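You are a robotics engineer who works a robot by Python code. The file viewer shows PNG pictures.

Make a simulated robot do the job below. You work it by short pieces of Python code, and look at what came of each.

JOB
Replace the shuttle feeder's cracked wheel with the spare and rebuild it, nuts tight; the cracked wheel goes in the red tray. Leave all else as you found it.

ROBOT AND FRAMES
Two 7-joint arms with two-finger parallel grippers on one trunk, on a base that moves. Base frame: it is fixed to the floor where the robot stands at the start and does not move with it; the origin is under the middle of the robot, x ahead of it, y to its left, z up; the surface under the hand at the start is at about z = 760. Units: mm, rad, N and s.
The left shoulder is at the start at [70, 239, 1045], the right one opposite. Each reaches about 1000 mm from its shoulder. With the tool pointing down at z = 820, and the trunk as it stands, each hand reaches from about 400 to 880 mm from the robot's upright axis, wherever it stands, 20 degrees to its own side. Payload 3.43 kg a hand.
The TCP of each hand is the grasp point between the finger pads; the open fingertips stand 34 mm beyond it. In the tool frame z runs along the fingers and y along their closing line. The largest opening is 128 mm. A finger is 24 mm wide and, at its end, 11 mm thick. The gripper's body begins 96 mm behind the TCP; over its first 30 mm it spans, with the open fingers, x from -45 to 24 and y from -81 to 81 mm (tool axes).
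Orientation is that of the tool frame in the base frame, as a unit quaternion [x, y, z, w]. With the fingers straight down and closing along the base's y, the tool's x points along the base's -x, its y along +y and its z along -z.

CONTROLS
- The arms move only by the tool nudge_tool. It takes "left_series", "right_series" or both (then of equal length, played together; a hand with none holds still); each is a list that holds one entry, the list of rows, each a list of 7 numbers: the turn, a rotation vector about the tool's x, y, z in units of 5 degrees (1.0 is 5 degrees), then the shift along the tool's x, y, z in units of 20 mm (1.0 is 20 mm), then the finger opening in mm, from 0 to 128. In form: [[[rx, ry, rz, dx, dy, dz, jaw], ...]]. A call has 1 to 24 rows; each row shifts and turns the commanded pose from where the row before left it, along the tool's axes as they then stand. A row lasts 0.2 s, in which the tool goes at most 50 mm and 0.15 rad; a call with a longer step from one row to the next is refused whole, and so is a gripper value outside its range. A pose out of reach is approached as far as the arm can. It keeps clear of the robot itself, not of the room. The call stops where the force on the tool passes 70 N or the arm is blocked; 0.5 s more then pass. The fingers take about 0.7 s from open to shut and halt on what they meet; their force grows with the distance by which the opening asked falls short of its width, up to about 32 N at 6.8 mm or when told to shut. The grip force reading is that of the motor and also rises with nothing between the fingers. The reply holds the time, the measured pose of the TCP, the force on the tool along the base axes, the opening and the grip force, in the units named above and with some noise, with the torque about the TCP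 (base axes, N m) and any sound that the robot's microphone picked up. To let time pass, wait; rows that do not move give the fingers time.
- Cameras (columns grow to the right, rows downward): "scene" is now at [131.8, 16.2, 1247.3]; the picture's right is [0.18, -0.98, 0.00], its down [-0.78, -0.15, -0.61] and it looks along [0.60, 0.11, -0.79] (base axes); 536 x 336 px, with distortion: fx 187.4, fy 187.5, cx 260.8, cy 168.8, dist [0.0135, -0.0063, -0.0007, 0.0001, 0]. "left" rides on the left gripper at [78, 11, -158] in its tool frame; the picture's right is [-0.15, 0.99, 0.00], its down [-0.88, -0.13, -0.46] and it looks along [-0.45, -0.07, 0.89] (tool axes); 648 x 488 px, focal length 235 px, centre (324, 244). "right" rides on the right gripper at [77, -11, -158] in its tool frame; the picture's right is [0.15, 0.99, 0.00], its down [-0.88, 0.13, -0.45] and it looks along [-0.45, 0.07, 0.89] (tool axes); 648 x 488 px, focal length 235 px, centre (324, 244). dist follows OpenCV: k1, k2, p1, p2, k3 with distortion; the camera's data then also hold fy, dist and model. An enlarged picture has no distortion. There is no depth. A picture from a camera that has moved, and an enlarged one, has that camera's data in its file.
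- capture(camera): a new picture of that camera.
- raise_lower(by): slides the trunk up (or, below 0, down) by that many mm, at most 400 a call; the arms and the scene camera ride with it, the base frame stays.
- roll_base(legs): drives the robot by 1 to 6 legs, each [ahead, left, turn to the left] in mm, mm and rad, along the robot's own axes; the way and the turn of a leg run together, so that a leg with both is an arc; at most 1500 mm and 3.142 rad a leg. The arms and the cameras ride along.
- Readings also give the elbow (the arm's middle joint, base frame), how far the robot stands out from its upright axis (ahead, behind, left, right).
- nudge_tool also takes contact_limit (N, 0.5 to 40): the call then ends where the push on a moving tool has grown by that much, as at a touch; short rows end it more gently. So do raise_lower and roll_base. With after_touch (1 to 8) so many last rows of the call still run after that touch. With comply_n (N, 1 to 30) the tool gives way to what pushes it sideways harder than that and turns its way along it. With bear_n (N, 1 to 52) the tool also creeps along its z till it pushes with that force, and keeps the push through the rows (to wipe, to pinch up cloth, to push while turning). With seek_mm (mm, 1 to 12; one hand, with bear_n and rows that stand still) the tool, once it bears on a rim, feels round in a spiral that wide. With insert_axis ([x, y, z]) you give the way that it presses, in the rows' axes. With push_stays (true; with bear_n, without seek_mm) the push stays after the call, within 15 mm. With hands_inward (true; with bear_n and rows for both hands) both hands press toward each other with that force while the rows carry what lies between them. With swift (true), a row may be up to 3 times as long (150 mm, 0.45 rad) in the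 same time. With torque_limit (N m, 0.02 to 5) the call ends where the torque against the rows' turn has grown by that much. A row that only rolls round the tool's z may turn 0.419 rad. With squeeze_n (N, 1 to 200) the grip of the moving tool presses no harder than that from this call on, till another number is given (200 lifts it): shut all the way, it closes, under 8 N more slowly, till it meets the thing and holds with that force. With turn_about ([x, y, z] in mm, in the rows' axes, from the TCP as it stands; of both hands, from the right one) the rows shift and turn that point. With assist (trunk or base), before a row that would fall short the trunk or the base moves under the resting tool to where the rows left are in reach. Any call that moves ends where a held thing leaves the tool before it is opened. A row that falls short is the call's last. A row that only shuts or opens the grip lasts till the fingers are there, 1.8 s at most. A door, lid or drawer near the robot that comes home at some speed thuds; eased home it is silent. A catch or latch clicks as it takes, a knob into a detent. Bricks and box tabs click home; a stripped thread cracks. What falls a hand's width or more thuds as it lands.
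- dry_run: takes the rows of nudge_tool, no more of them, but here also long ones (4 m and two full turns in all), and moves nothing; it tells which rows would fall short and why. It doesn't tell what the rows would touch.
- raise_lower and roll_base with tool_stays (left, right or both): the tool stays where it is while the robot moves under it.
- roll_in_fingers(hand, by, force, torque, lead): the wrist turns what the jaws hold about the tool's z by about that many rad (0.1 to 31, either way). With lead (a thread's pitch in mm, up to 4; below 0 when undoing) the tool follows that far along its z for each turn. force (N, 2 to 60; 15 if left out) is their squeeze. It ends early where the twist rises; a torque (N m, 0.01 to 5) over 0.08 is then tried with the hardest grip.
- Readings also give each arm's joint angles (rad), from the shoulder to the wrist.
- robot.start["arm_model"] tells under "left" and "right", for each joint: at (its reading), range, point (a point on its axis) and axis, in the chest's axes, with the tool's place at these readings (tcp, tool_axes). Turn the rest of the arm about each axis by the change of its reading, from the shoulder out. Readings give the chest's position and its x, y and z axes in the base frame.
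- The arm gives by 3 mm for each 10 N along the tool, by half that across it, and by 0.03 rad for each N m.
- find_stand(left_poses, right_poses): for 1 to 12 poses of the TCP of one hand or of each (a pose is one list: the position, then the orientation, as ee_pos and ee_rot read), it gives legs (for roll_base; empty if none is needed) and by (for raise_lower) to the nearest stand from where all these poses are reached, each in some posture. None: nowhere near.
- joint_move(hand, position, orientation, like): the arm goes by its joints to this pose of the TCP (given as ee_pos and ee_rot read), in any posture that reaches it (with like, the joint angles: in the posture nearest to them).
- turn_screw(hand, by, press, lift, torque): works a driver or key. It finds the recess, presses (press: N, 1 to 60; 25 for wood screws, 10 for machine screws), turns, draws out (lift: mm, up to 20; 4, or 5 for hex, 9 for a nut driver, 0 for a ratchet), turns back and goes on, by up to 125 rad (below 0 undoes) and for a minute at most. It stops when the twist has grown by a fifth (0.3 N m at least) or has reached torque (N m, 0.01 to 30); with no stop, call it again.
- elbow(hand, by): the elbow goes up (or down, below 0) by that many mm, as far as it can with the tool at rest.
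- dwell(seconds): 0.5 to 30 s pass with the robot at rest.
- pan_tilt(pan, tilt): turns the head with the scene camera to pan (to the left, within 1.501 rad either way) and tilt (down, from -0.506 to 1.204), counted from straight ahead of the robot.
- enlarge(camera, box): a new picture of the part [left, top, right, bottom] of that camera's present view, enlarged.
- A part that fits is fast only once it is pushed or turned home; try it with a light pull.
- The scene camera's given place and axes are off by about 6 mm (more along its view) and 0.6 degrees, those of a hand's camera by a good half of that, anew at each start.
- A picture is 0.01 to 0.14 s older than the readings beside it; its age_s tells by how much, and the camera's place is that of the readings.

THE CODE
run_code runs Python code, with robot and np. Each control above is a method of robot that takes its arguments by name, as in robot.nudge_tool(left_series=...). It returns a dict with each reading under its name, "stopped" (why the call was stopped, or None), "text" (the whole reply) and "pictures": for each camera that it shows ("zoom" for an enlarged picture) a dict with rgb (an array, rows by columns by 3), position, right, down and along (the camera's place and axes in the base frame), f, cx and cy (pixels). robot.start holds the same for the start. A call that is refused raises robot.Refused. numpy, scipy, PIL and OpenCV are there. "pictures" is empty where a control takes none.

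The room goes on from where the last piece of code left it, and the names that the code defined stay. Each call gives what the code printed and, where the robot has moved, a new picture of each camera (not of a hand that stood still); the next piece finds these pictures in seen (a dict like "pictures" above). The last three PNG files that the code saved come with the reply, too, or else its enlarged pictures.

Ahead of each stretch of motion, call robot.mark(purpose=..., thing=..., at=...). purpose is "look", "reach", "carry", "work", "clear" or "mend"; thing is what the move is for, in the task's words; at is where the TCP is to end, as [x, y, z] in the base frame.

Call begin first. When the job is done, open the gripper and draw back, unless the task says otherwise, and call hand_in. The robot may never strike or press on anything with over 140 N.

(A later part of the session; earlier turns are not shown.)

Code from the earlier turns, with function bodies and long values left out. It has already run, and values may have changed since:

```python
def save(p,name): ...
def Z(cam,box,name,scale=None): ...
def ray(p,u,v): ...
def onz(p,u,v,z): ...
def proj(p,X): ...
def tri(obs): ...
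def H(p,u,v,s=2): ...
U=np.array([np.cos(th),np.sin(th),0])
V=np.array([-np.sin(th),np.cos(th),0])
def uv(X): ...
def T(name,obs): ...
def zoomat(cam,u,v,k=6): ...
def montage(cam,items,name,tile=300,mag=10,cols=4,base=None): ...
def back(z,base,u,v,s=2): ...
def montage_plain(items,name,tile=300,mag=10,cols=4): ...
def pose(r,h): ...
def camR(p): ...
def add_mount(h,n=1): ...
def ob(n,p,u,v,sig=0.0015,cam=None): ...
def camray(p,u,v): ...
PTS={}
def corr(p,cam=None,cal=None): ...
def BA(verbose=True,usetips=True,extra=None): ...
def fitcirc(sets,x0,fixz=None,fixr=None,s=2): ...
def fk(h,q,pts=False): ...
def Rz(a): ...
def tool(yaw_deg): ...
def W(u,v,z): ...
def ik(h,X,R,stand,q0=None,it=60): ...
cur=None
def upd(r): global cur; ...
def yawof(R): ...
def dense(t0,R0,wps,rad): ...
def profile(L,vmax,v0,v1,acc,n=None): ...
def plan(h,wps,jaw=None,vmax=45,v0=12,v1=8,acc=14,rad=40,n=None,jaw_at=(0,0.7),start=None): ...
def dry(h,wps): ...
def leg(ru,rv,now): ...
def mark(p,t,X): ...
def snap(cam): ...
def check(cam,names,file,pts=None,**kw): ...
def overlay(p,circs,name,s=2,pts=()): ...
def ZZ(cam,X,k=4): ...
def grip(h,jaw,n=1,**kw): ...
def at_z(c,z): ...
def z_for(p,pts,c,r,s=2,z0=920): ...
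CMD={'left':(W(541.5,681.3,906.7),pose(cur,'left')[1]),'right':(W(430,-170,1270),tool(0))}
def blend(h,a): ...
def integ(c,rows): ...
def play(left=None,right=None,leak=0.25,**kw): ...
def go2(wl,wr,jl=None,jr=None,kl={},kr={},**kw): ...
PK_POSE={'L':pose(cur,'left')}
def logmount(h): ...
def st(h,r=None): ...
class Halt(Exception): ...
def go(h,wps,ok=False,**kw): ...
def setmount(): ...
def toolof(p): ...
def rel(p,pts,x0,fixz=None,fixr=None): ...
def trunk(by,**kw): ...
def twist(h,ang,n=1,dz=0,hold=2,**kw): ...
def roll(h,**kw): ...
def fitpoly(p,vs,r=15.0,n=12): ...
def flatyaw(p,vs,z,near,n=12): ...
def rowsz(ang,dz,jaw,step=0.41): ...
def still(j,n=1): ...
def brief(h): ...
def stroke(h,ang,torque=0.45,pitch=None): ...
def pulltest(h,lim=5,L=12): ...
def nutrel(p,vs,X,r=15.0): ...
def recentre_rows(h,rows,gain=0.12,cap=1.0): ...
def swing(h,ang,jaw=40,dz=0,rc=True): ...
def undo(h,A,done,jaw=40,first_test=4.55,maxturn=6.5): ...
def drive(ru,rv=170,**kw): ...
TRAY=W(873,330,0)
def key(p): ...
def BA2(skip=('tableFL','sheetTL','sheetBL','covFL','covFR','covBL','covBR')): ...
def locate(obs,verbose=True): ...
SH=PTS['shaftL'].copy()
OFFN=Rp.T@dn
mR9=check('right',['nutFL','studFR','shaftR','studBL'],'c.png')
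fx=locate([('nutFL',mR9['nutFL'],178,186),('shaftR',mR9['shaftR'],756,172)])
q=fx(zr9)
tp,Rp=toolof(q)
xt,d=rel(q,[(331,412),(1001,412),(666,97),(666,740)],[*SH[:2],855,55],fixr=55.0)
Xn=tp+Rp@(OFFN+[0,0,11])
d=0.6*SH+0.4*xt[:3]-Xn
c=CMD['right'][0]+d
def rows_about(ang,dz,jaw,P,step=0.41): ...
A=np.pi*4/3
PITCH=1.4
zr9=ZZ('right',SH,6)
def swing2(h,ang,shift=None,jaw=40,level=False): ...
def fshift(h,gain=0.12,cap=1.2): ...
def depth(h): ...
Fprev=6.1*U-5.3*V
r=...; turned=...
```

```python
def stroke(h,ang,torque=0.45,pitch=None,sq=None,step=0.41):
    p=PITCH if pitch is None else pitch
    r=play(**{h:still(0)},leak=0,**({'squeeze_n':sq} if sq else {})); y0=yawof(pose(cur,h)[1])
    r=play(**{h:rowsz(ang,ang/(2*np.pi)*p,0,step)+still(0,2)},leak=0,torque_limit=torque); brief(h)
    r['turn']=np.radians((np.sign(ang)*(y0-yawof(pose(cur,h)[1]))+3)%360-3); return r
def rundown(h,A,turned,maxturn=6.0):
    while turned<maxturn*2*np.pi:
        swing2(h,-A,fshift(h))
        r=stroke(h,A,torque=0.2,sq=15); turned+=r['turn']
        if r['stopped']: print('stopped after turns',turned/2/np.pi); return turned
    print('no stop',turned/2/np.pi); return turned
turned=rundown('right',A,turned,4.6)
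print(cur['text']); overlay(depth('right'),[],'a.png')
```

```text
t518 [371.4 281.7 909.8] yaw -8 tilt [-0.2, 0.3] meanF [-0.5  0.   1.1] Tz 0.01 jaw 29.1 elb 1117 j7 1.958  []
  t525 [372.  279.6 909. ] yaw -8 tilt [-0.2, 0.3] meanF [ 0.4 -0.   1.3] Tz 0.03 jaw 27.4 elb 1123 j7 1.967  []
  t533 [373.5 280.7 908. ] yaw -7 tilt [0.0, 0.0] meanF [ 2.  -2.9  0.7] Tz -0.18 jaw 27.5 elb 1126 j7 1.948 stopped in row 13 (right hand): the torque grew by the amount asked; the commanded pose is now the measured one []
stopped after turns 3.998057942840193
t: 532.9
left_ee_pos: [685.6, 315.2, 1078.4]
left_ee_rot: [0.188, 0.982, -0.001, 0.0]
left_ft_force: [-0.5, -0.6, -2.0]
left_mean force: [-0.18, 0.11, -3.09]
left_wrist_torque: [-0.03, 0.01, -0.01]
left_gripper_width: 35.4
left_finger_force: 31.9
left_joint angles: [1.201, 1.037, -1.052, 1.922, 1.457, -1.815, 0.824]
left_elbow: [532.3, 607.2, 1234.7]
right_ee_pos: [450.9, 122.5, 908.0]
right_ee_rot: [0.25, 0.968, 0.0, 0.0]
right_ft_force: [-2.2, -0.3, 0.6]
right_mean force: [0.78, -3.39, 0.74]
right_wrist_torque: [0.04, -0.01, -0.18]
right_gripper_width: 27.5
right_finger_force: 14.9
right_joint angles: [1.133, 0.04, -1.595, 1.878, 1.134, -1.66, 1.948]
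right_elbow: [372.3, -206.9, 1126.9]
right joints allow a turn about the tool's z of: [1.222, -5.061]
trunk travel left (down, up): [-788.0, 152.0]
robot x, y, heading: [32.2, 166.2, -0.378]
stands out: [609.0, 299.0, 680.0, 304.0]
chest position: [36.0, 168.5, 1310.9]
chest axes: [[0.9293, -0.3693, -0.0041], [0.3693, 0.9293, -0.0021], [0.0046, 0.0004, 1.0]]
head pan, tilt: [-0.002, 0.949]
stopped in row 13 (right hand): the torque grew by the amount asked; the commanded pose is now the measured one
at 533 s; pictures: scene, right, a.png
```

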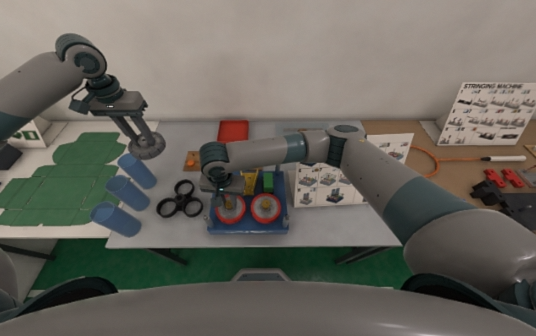

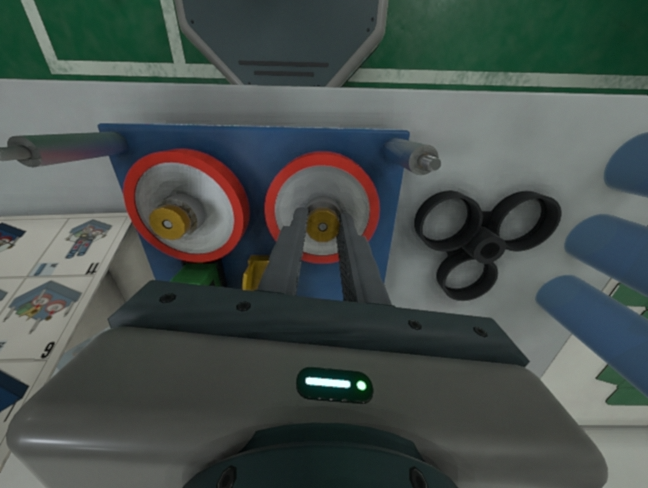

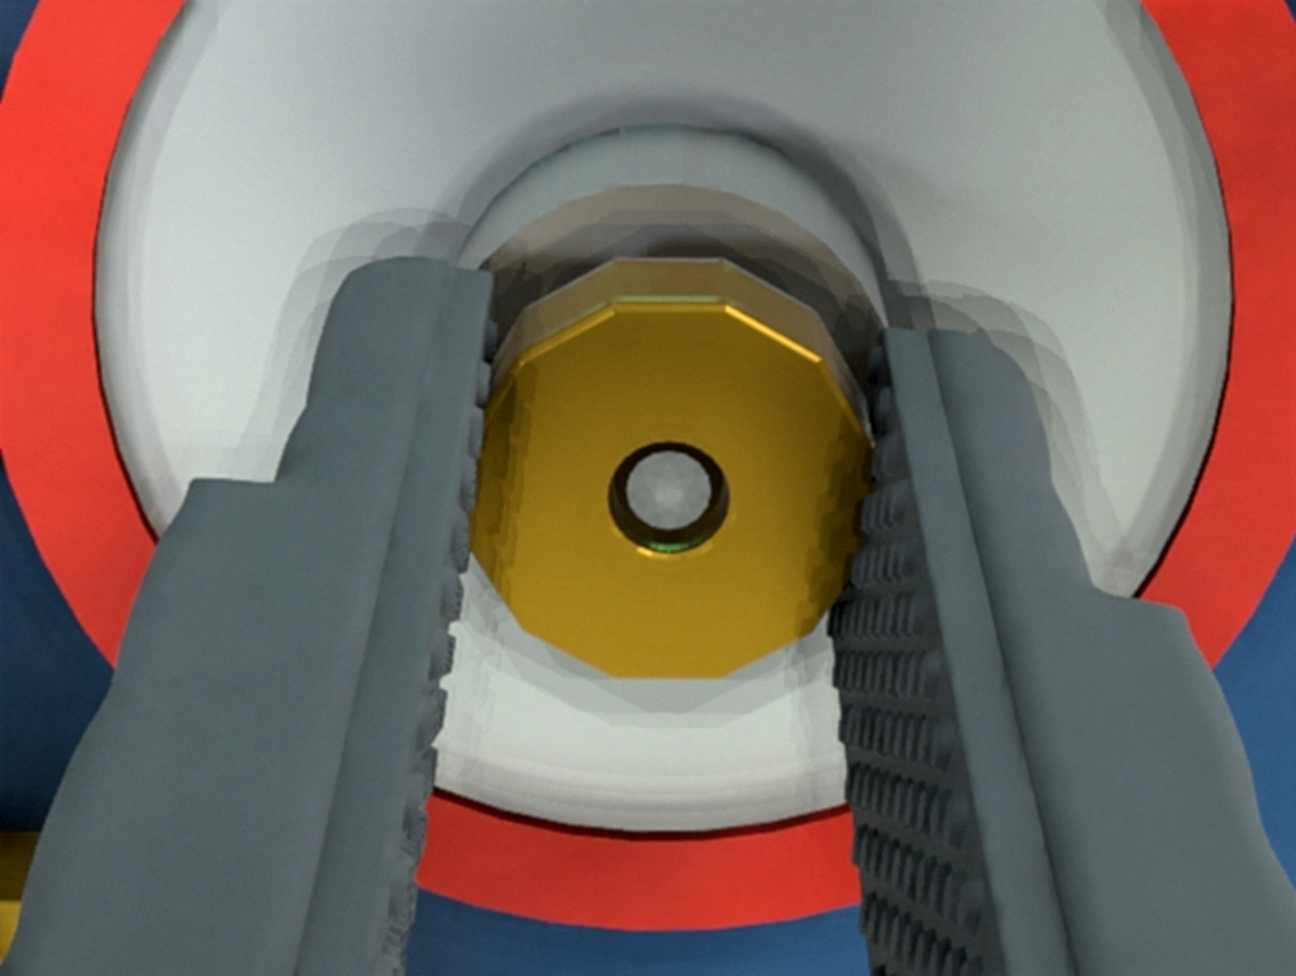

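```python
def nutangle(p,vs,z): return flatyaw(p,vs,z,0)
zb=depth('right'); a0=nutangle(zb,[(613,303),(725,303),(821,358),(813,633),(723,679),(612,678),(521,629),(520,358)],884.3); print(a0)
def snug(h,T=0.4,ang=0.36):
    play(**{h:still(0,2)},leak=0,squeeze_n=200); y0=yawof(pose(cur,h)[1])
    r=play(**{h:rowsz(ang,0,0,step=0.018)},leak=0,torque_limit=T); brief(h); print('   hand turned deg %.1f'%(y0-yawof(pose(cur,h)[1]))); return r
snug('right')
za=depth('right'); overlay(za,[],'a.png')
```

```text
0.7878582611457112
  t538 [373.5 280.5 908. ] yaw -19 tilt [-0.0, 0.1] meanF [-0.4  0.2  0.1] Tz -0.22 jaw 27.2 elb 1114 j7 2.145 stopped in row 15 (right hand): the torque grew by the amount asked; the commanded pose is now the measured one []
   hand turned deg 12.4
at 538 s; pictures: scene, right, a.png
```

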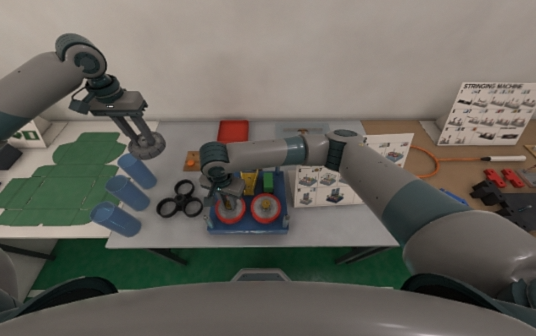

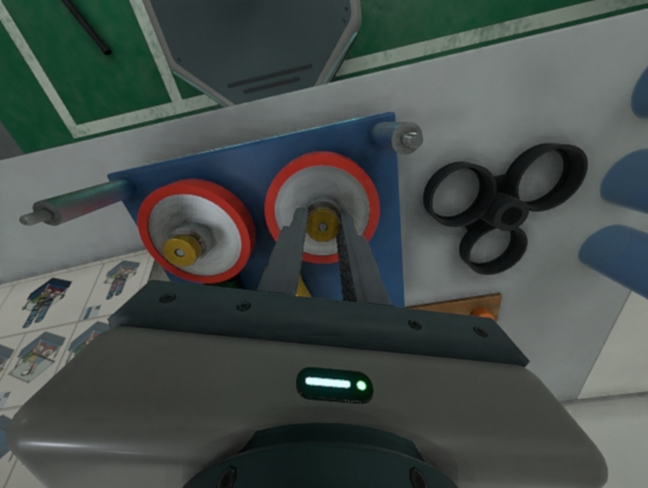

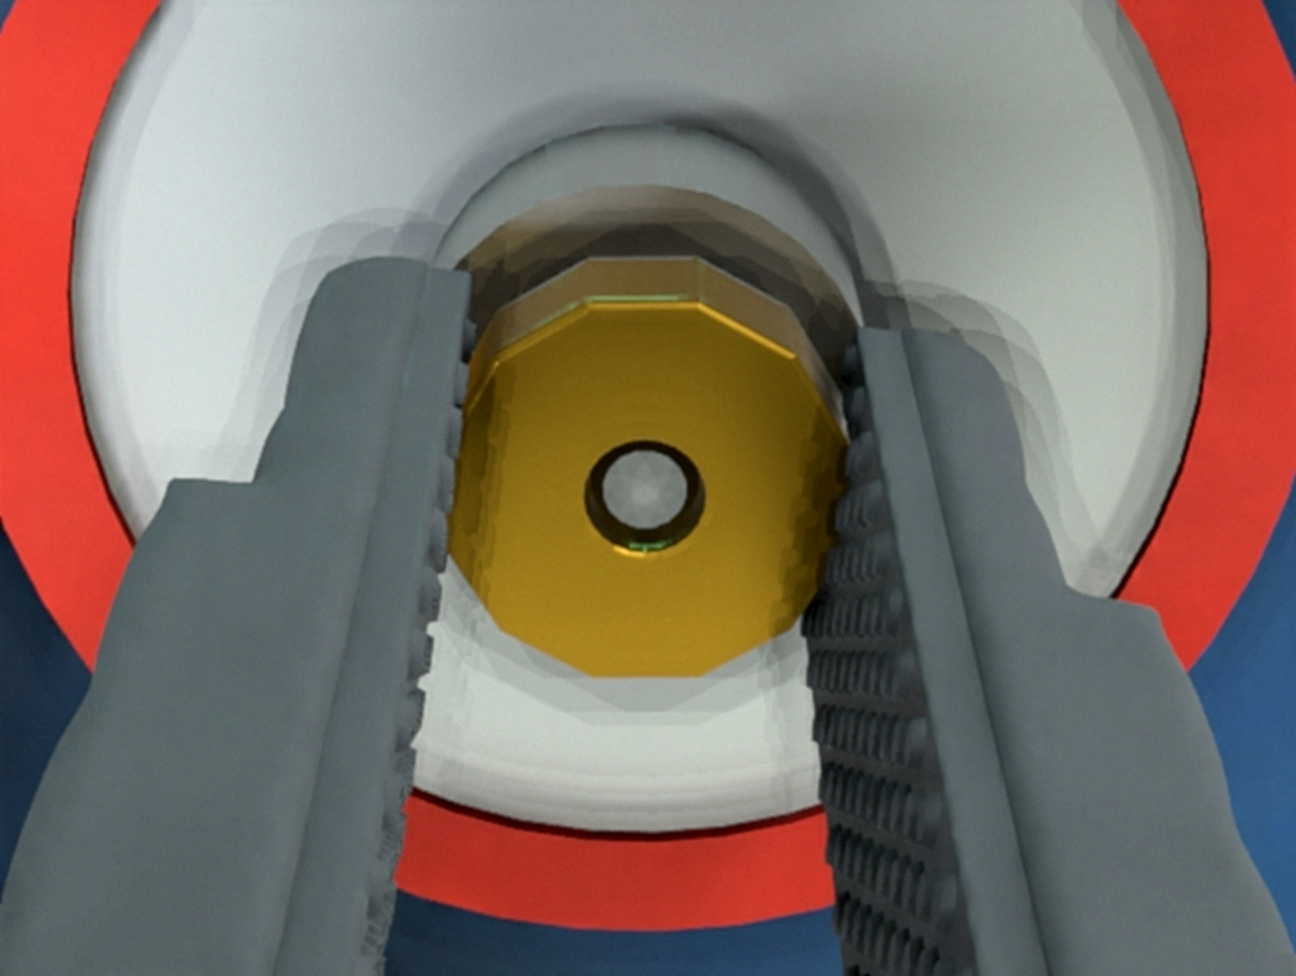

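```python
def finish(h,T=0.45,step=0.025,nmax=30):
    out=[]
    for i in range(nmax):
        r=play(**{h:rowsz(step,0,0)},leak=0); tz=r[h+'_wrist_torque'][2]; out.append((round(yawof(pose(r,h)[1]),1),tz))
        if r['stopped'] or 'heard' in r['text']: print(r['stopped'],[l for l in r['text'].split('\n') if 'heard' in l]); break
        if tz>=T: break
    print(out); brief(h)
finish('right',nmax=14)
za=depth('right'); overlay(za,[],'a.png')
```

```text
[(np.float64(-19.5), 0.21), (np.float64(-20.1), 0.67)]
  t539 [373.6 280.5 908. ] yaw -20 tilt [0.0, 0.0] meanF [ 0.8 -1.3  1.7] Tz 0.67 jaw 27.2 elb 1110 j7 2.157  []
at 539 s; pictures: scene, a.png
```

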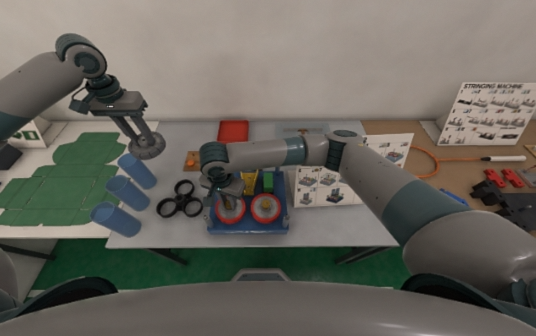

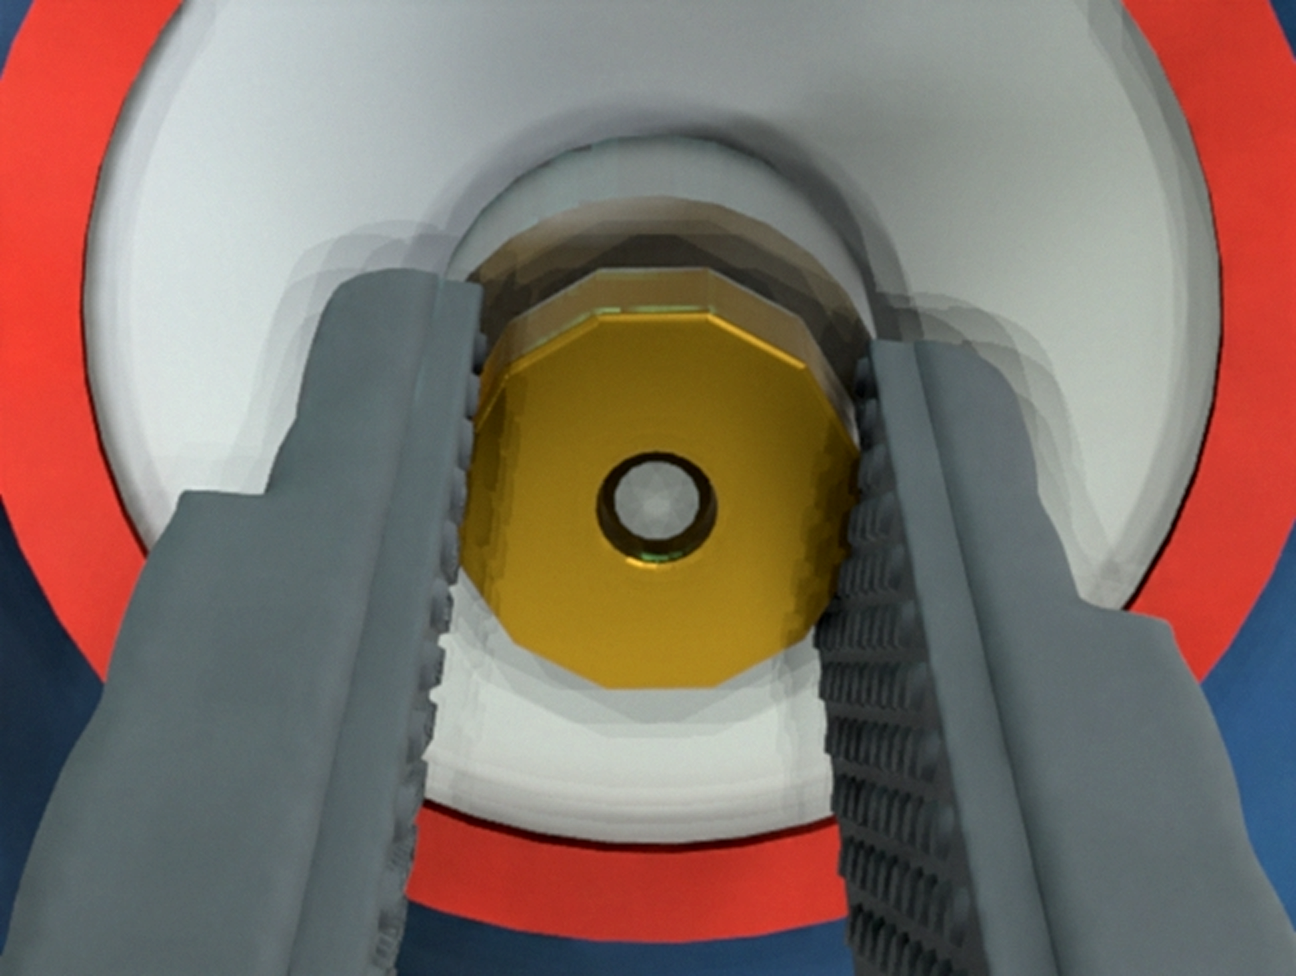

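```python
zt=ZZ('scene',TRAY+[0,0,770],6); overlay(zt,[],'a.png',pts=[TRAY+[0,0,760]])
zt2=ZZ('left',TRAY+[0,0,770],6); overlay(zt2,[],'b.png',pts=[TRAY+[0,0,760]])
```

```text
at 539 s; pictures: a.png, b.png
```

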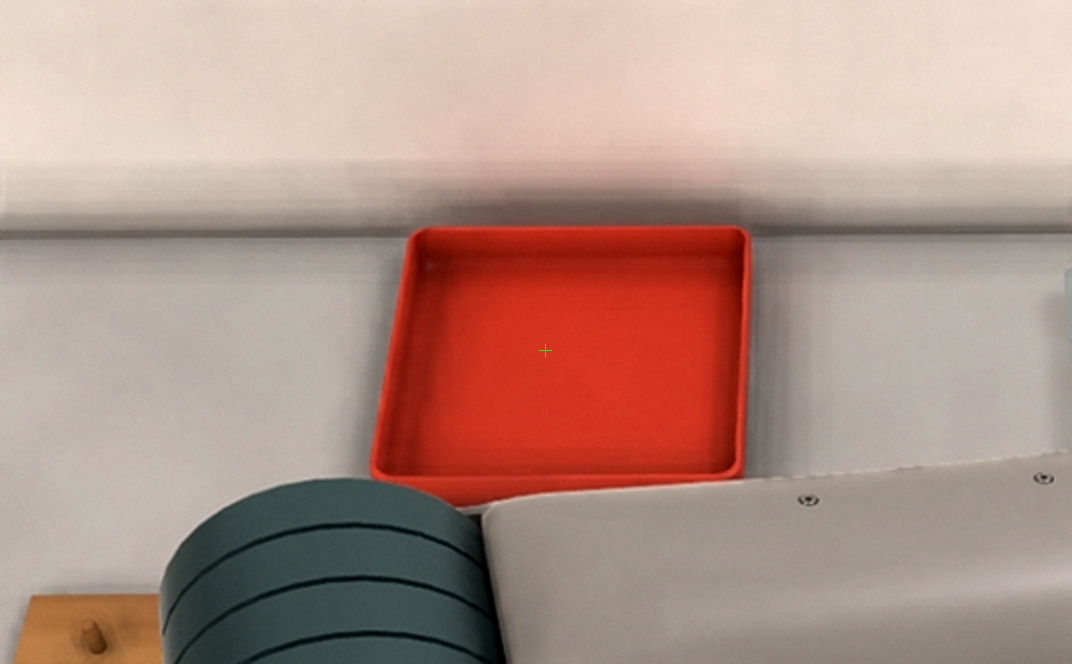

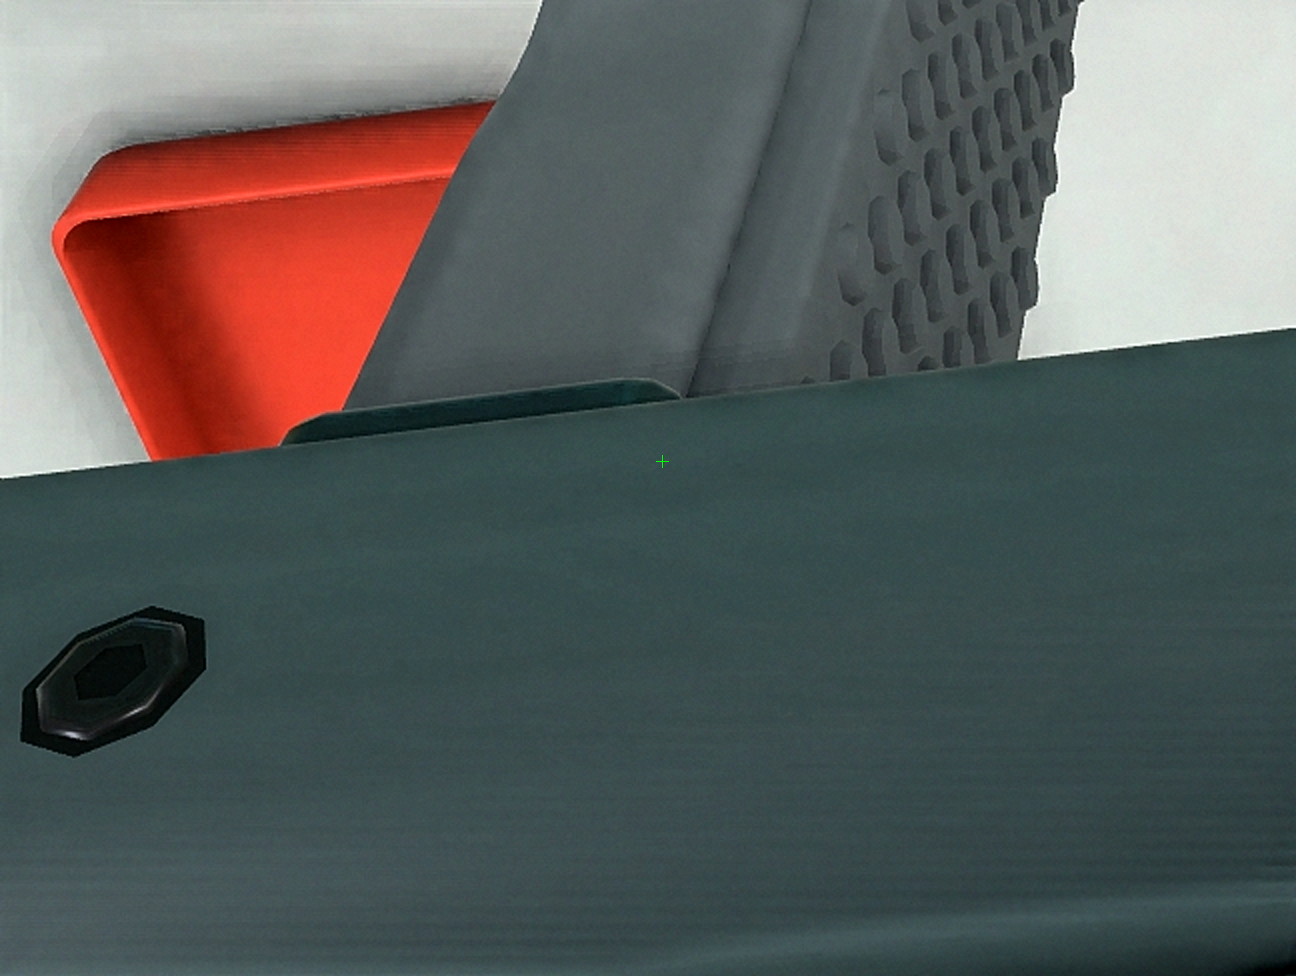

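```python
X,e=tri([H(corr(zt),743,479),H(corr(zt2),48,228)]); print('tray FR',uv(X),e)
cs=[onz(*H(corr(zt),*q),X[2]) for q in [(410,227),(752,226),(743,479),(369,478)]]
for c in cs: print(uv(c))
print('wall',uv(onz(*H(corr(zt),900,234),759)))
TRAY=np.mean(cs,0); TRAY[2]=0; print(uv(TRAY))
assert abs(uv(TRAY)[0]-872)<20 and abs(uv(TRAY)[1]-325)<20
mark('clear','wheel nut',at_z(SH,1000))
grip('right',44); blend('right',0.8)
COV=PK_POSE['cover'][0].copy()
mark('carry','cracked wheel',at_z(TRAY,820))
wr=[(at_z(CMD['right'][0],1020),tool(-10)),(W(450,120,1120),tool(0)),(at_z(COV-U*140,1120),None)]
wl=[(W(600,530,1070),None),(at_z(TRAY-U*145+V*30,1000),tool(0))]
go2(wl,wr,kl=dict(v0=4,acc=3,rad=60),kr=dict(rad=[50,60]))
drive(110)
print(uv(np.array(cur['left_elbow'])),uv(np.array(cur['right_elbow'])))
dry('left',[(at_z(TRAY-U*6,900),tool(0)),(at_z(TRAY-U*6,812),None)])
dry('right',[(at_z(COV,816),tool(0))])
```

```text
tray FR [775.6 231.4 777.3] [1.6, 1.6]
[940.1 398.7 777.3]
[939.8 232.7 777.3]
[773.4 231.6 777.3]
[775.1 397.5 777.3]
wall [954.8 160.6 759. ]
[857.1 315.1   0. ]
right uv [373.6 280.5 906.8] yaw -21.6 tilt [0.0, -0.11] F [-0.3 -0.  -0.8] T [0.02, 0.02, -0.05] jaw 44.2 0.1 stop: None
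    mount [  76.1  -13.2 -159.2] chest [ -29.   169.9 1310.9]
left uv [712.9 346.9 999.5] yaw 0.1 tilt [0.0, 0.0] F [-0.1  0.4 -2.9] T [0.02, 0.03, -0.01] jaw 35.4 32.0 stop: None
    mount [  78.6   11.8 -159. ] chest [ -25.9  168.2 1315. ]
right uv [ 638.9  -70.7 1120.7] yaw 0.2 tilt [0.09, 0.13] F [-0.5  0.1  0.4] T [0.02, -0.03, 0.0] jaw 44.2 0.1 stop: None
    mount [  78.6  -14.5 -160. ] chest [ -25.9  168.2 1315. ]
base [106.3 167.    0. ] -0.383 None
  t546 [856.4 341.9 997.5] yaw -0 tilt [-0.1, 0.1] meanF [ 0.1  0.3 -3.5] Tz -0.04 jaw 35.4 elb 1201 j7 0.698  []
  t546 [ 781.7  -72.8 1118.9] yaw -0 tilt [-0.1, 0.3] meanF [-0.2 -0.3  0.3] Tz 0.0 jaw 44.2 elb 1306 j7 0.88  []
[ 572.5  534.8 1201.7] [ 534.5 -304.9 1306.1]
left dry: every row is in reach
right dry: every row is in reach
at 546 s; pictures: scene, right, left
```

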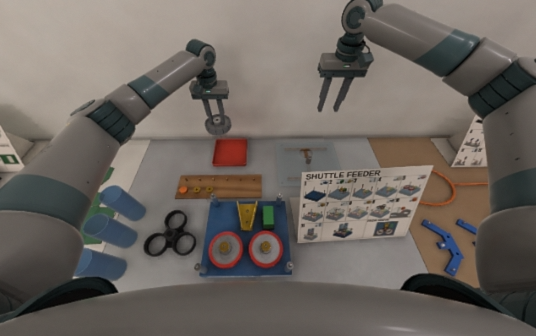

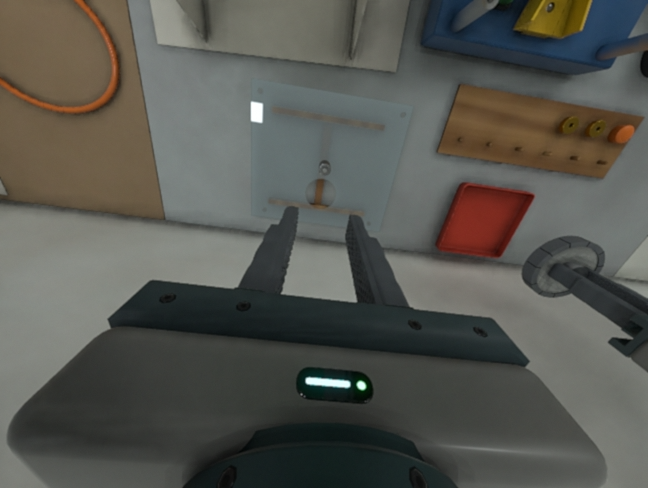

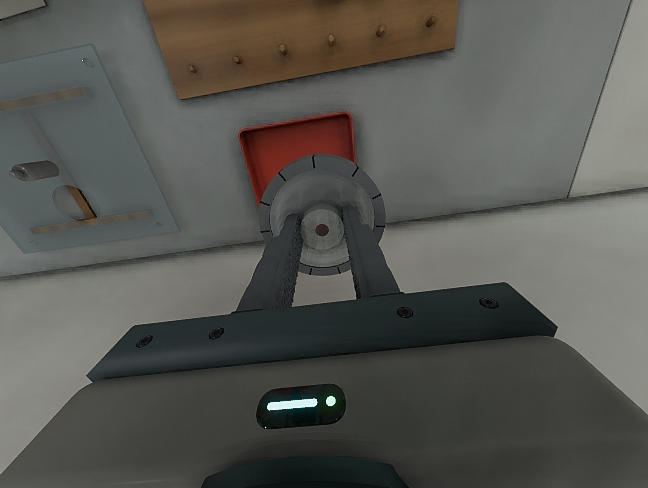

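```python
go2([(at_z(TRAY-U*4,920),tool(0)),(at_z(TRAY-U*4,832),None)],[(at_z(COV,875),tool(0))],kl=dict(rad=30))
print(uv(np.array(cur['left_elbow'])),uv(np.array(cur['right_elbow'])))
go('left',[(at_z(CMD['left'][0],808),tool(0))],vmax=2.5,v0=2.5,v1=2.5,contact_limit=5,ok=True)
zt2=ZZ('left',TRAY+[0,0,770],2.5); overlay(zt2,[],'a.png')
z1=ZZ('right',at_z(COV,826),5); overlay(z1,[],'b.png',pts=[at_z(COV,826)])
```

```text
left uv [854.1 316.3 834.5] yaw -0.2 tilt [-0.02, 0.11] F [-0.6  0.1 -2.6] T [0.04, 0.03, 0.05] jaw 35.4 32.2 stop: None
    mount [  79.    13.9 -158.4] chest [ 113.2  166.2 1316.1]
right uv [775.1 -71.2 876.9] yaw -0.1 tilt [0.05, 0.36] F [ 0.1  0.5 -0.2] T [0.0, -0.03, 0.03] jaw 44.2 0.1 stop: None
    mount [  77.   -12.3 -159.1] chest [ 113.2  166.2 1316.1]
[ 559.5  478.9 1125.4] [ 520.  -292.3 1181.6]
left uv [851.4 316.8 818.4] yaw -0.2 tilt [-0.02, 0.11] F [-1.   0.3 -3.1] T [-0.04, 0.0, -0.01] jaw 35.4 32.3 stop: stopped in row 8 (left hand): the force on the tool changed by as much as was asked; the commanded pose now lies on the row's line, as far along as the tool got
    ["stopped in row 8 (left hand): the force on the tool changed by as much as was asked; the commanded pose now lies on the row's line, as far along as the tool got"]
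    mount [  77.4   12.2 -158.2] chest [ 113.2  166.1 1316.1]
    aim err [-1.9  1.3 10.4]
at 550 s; pictures: scene, right, left, a.png, b.png
```

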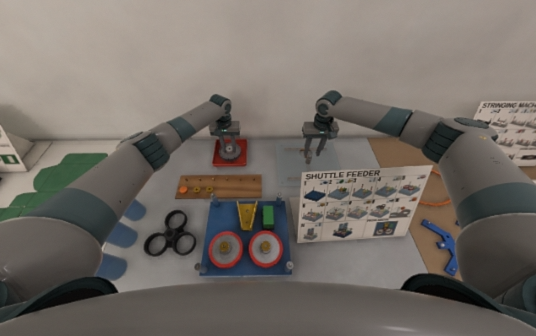

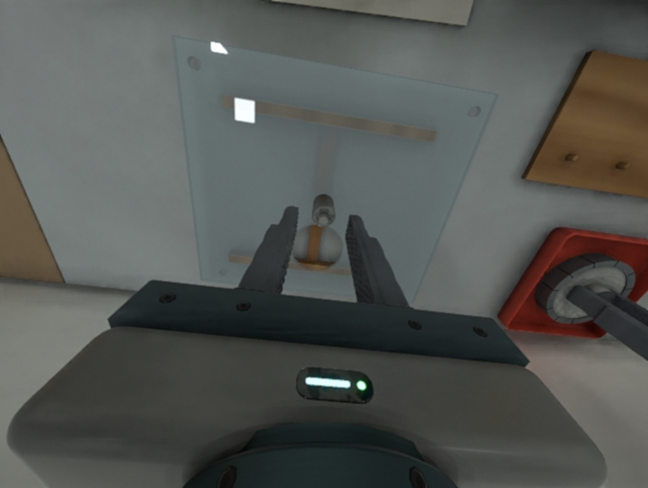

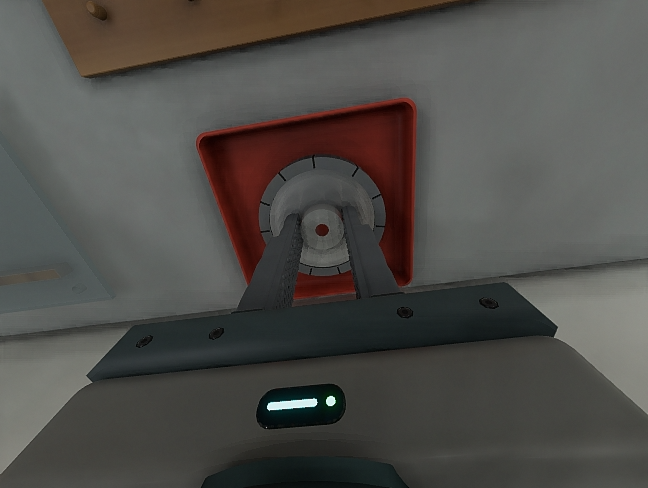

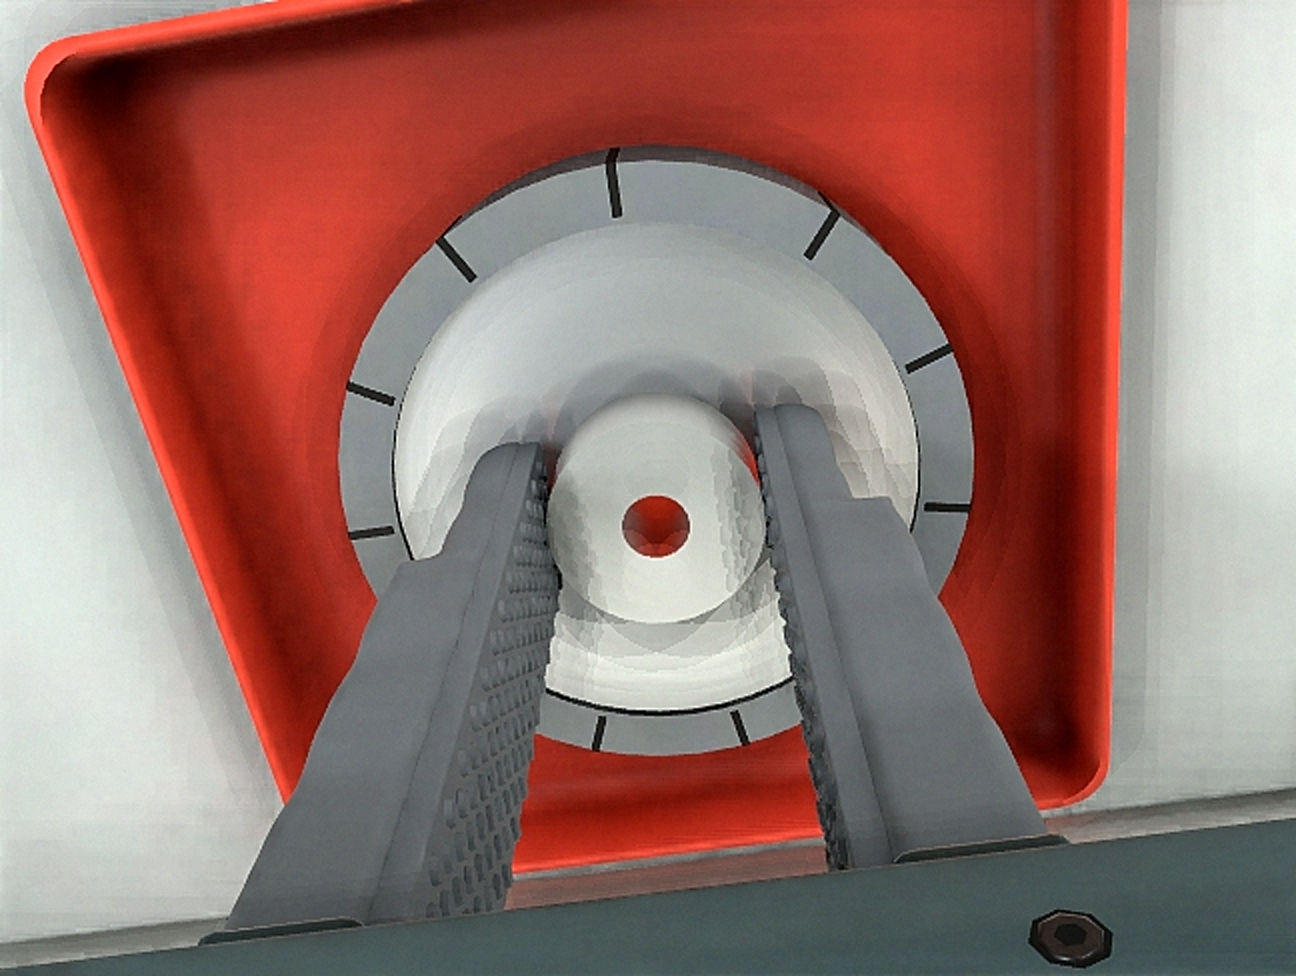

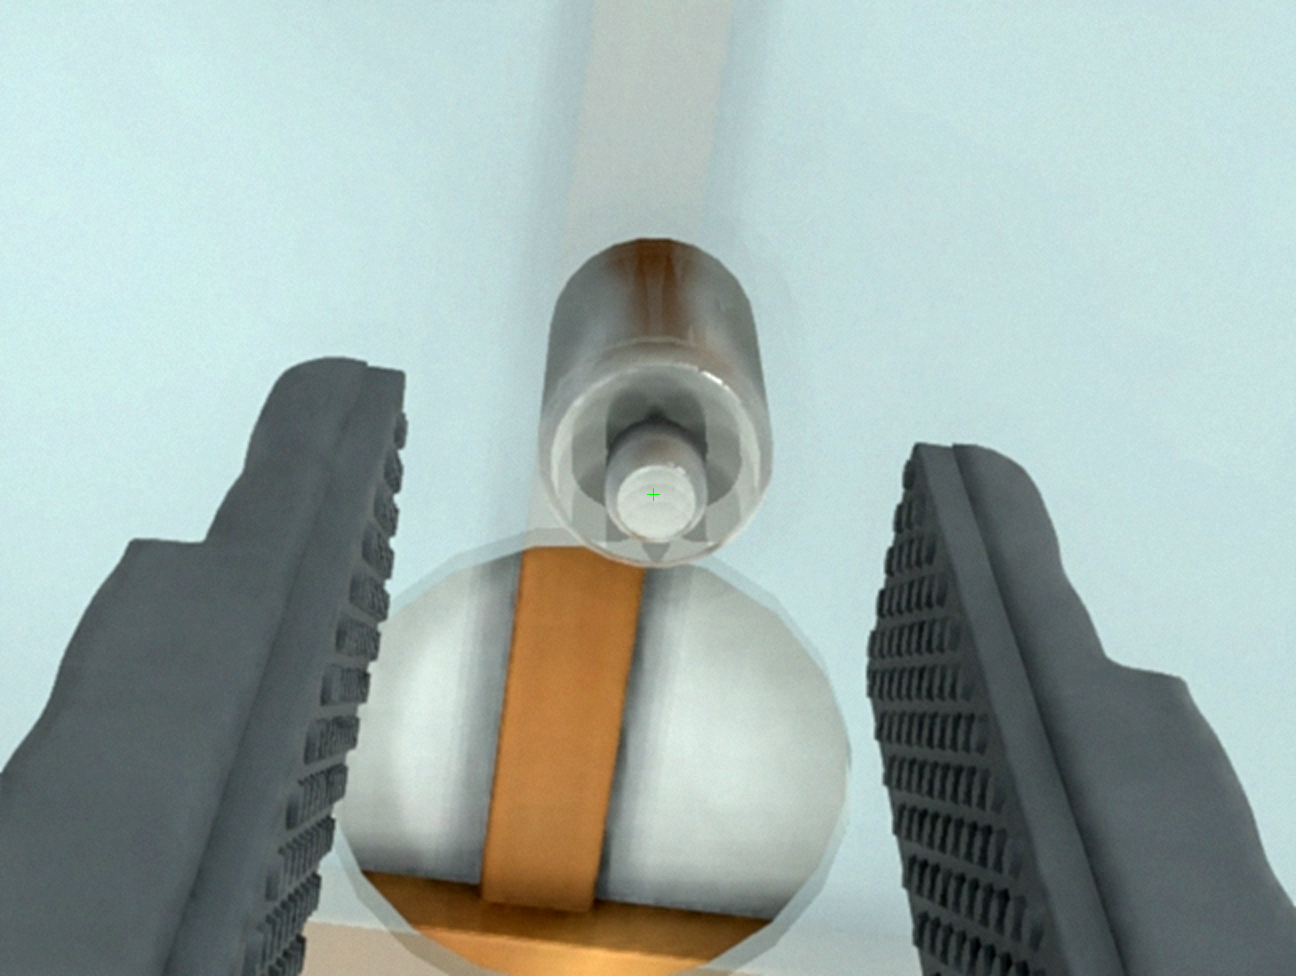

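```python
mark('clear','cracked wheel',W(590,520,1100))
grip('left',56)
blend('right',0.6)
X=onz(*H(corr(z1),656,503),826); tp,Rp=toolof(z1); d=X-tp; print(uv(X),uv(tp),Rp.T@d)
mark('reach','cover',at_z(COV,817))
go2([(at_z(CMD['left'][0]-U*5,920),None),(W(590,520,1100),tool(0))],[(CMD['right'][0]+[d[0],d[1],-15],tool(0)),(CMD['right'][0]+[d[0],d[1],817.5-0.5*(tp[2]+pose(cur,'right')[0][2])],None)],jl=44,kl=dict(rad=50,jaw_at=(0.3,0.7)),kr=dict(rad=8))
grip('right',0,1,squeeze_n=200)
print(uv(np.array(cur['right_elbow'])))
Rc1=snap('right')
z1=ZZ('right',at_z(COV,815),5); overlay(z1,[],'b.png',pts=[at_z(COV,826)])
```

```text
left uv [851.8 316.5 818.8] yaw -0.2 tilt [-0.13, 0.09] F [ 0.6 -0.4  0.3] T [0.01, 0.01, -0.01] jaw 55.6 0.0 stop: None
    mount [  77.    10.5 -158.6] chest [ 112.7  166.  1316.2]
[779.2 -68.9 826. ] [775.3 -70.9 876.2] [-3.9  1.7 50.3]
left uv [ 591.5  520.  1099.6] yaw 0.2 tilt [0.0, 0.0] F [0.3 0.3 0. ] T [-0.01, -0.01, -0.01] jaw 43.7 0.1 stop: None
    mount [  80.2   12.  -160.1] chest [ 112.6  168.1 1317.7]
right uv [780.3 -68.5 820.1] yaw -0.1 tilt [0.07, 0.25] F [-0.3 -0.1  0.4] T [-0.02, 0.01, -0.02] jaw 44.2 0.1 stop: None
    mount [  78.   -12.8 -159. ] chest [ 112.6  168.1 1317.7]
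right uv [780.4 -68.7 820. ] yaw -0.1 tilt [0.07, 0.25] F [-0.1 -1.6  1.4] T [0.2, 0.06, 0.17] jaw 23.4 32.3 stop: None
    mount [  77.8  -12.6 -159. ] chest [ 112.4  168.  1317.7]
[ 523.7 -269.7 1153.5]
at 556 s; pictures: scene, right, left, b.png
```

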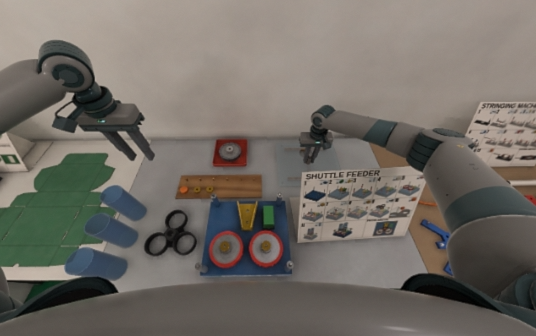

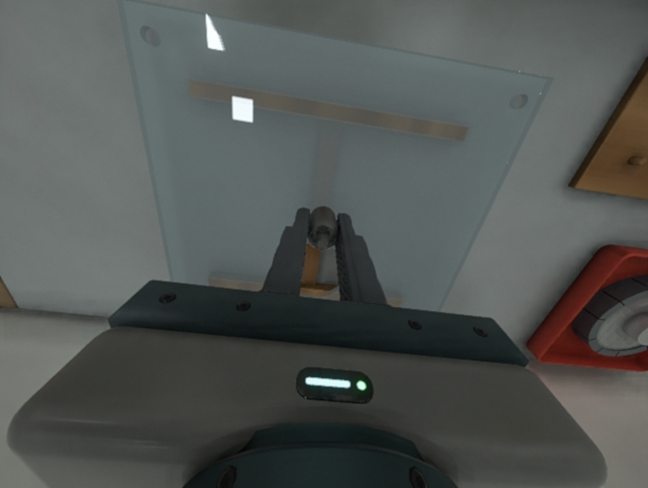

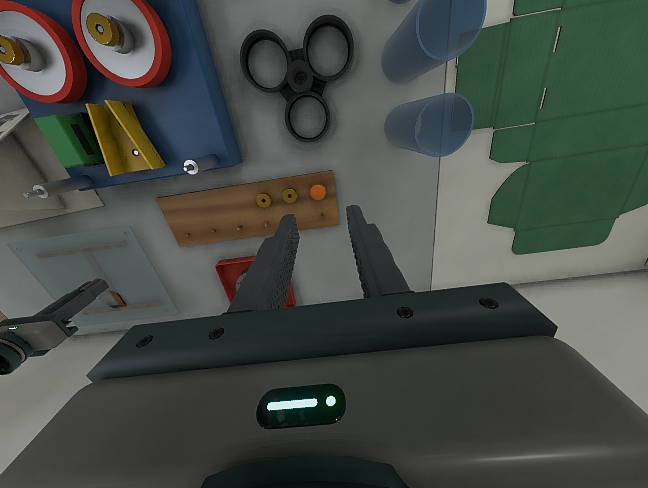

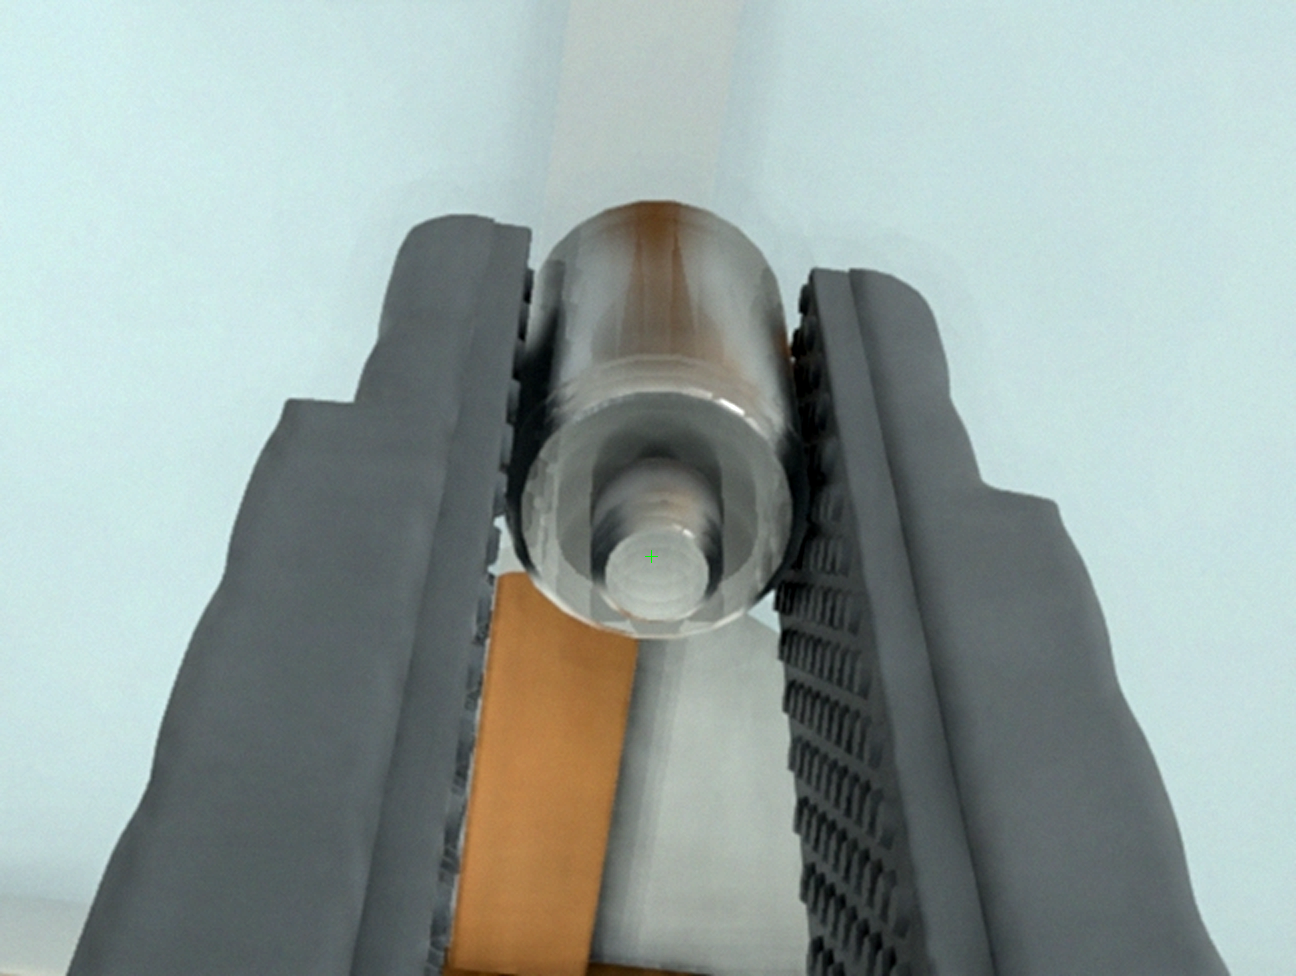

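```python
PIN=PTS['pin'].copy()
mark('carry','cover',at_z(PIN,951))
c=CMD['right'][0]
wp=[(at_z(c,965),tool(0)),(W(781,226,1015),None),(W(580,226,1015),None)]
dry('right',wp)
go('right',wp,rad=[30,40],vmax=36,acc=10,v0=6)
drive(-30)
go('right',[(at_z(PIN,1000),tool(-0.2)),(at_z(PIN,980),None)],rad=10,vmax=15,hold=2)
brief('right')
HN=['nutFL','studFR']
mRc2=check('right',HN,'a.png',mag=7,tile=600,cols=2)
mLc2=check('left',['nutFL','nutBR','studBL','studFR'],'b.png',mag=10,tile=400,cols=3)
```

```text
right dry: every row is in reach
right uv [ 579.1  226.5 1012.4] yaw 0.1 tilt [-0.11, -0.02] F [ 0.1  1.  -5.9] T [-0.05, -0.03, -0.04] jaw 23.4 32.3 stop: None
    mount [  78.   -12.3 -158.9] chest [ 113.5  169.8 1315.8]
    aim err [-0.9  0.5 -2.6]
base [-24.5 166.2   0. ] -0.385 None
  t563 [ 461.2  521.4 1100.3] yaw 0 tilt [-0.1, 0.1] meanF [-0.7 -0.9 -0.4] Tz -0.02 jaw 43.7 elb 1255 j7 1.018  []
  t563 [ 451.9  226.5 1012.4] yaw 0 tilt [-0.2, 0.1] meanF [-0.2  0.2 -6. ] Tz -0.02 jaw 23.4 elb 1215 j7 1.723  []
right uv [428.7 216.  979.2] yaw 0.1 tilt [-0.11, -0.02] F [-0.1 -0.2 -5.8] T [-0.01, 0.02, -0.01] jaw 23.4 31.7 stop: None
    mount [  78.9  -12.1 -159.2] chest [ -15.4  170.7 1316. ]
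    aim err [ 0.2  1.4 -0.8]
  t565 [428.7 216.  979.2] yaw 0 tilt [-0.1, -0.0] meanF [-0.2  0.3 -5.9] Tz -0.01 jaw 23.4 elb 1193 j7 1.765  []
at 565 s; pictures: scene, right, left, a.png, b.png
```

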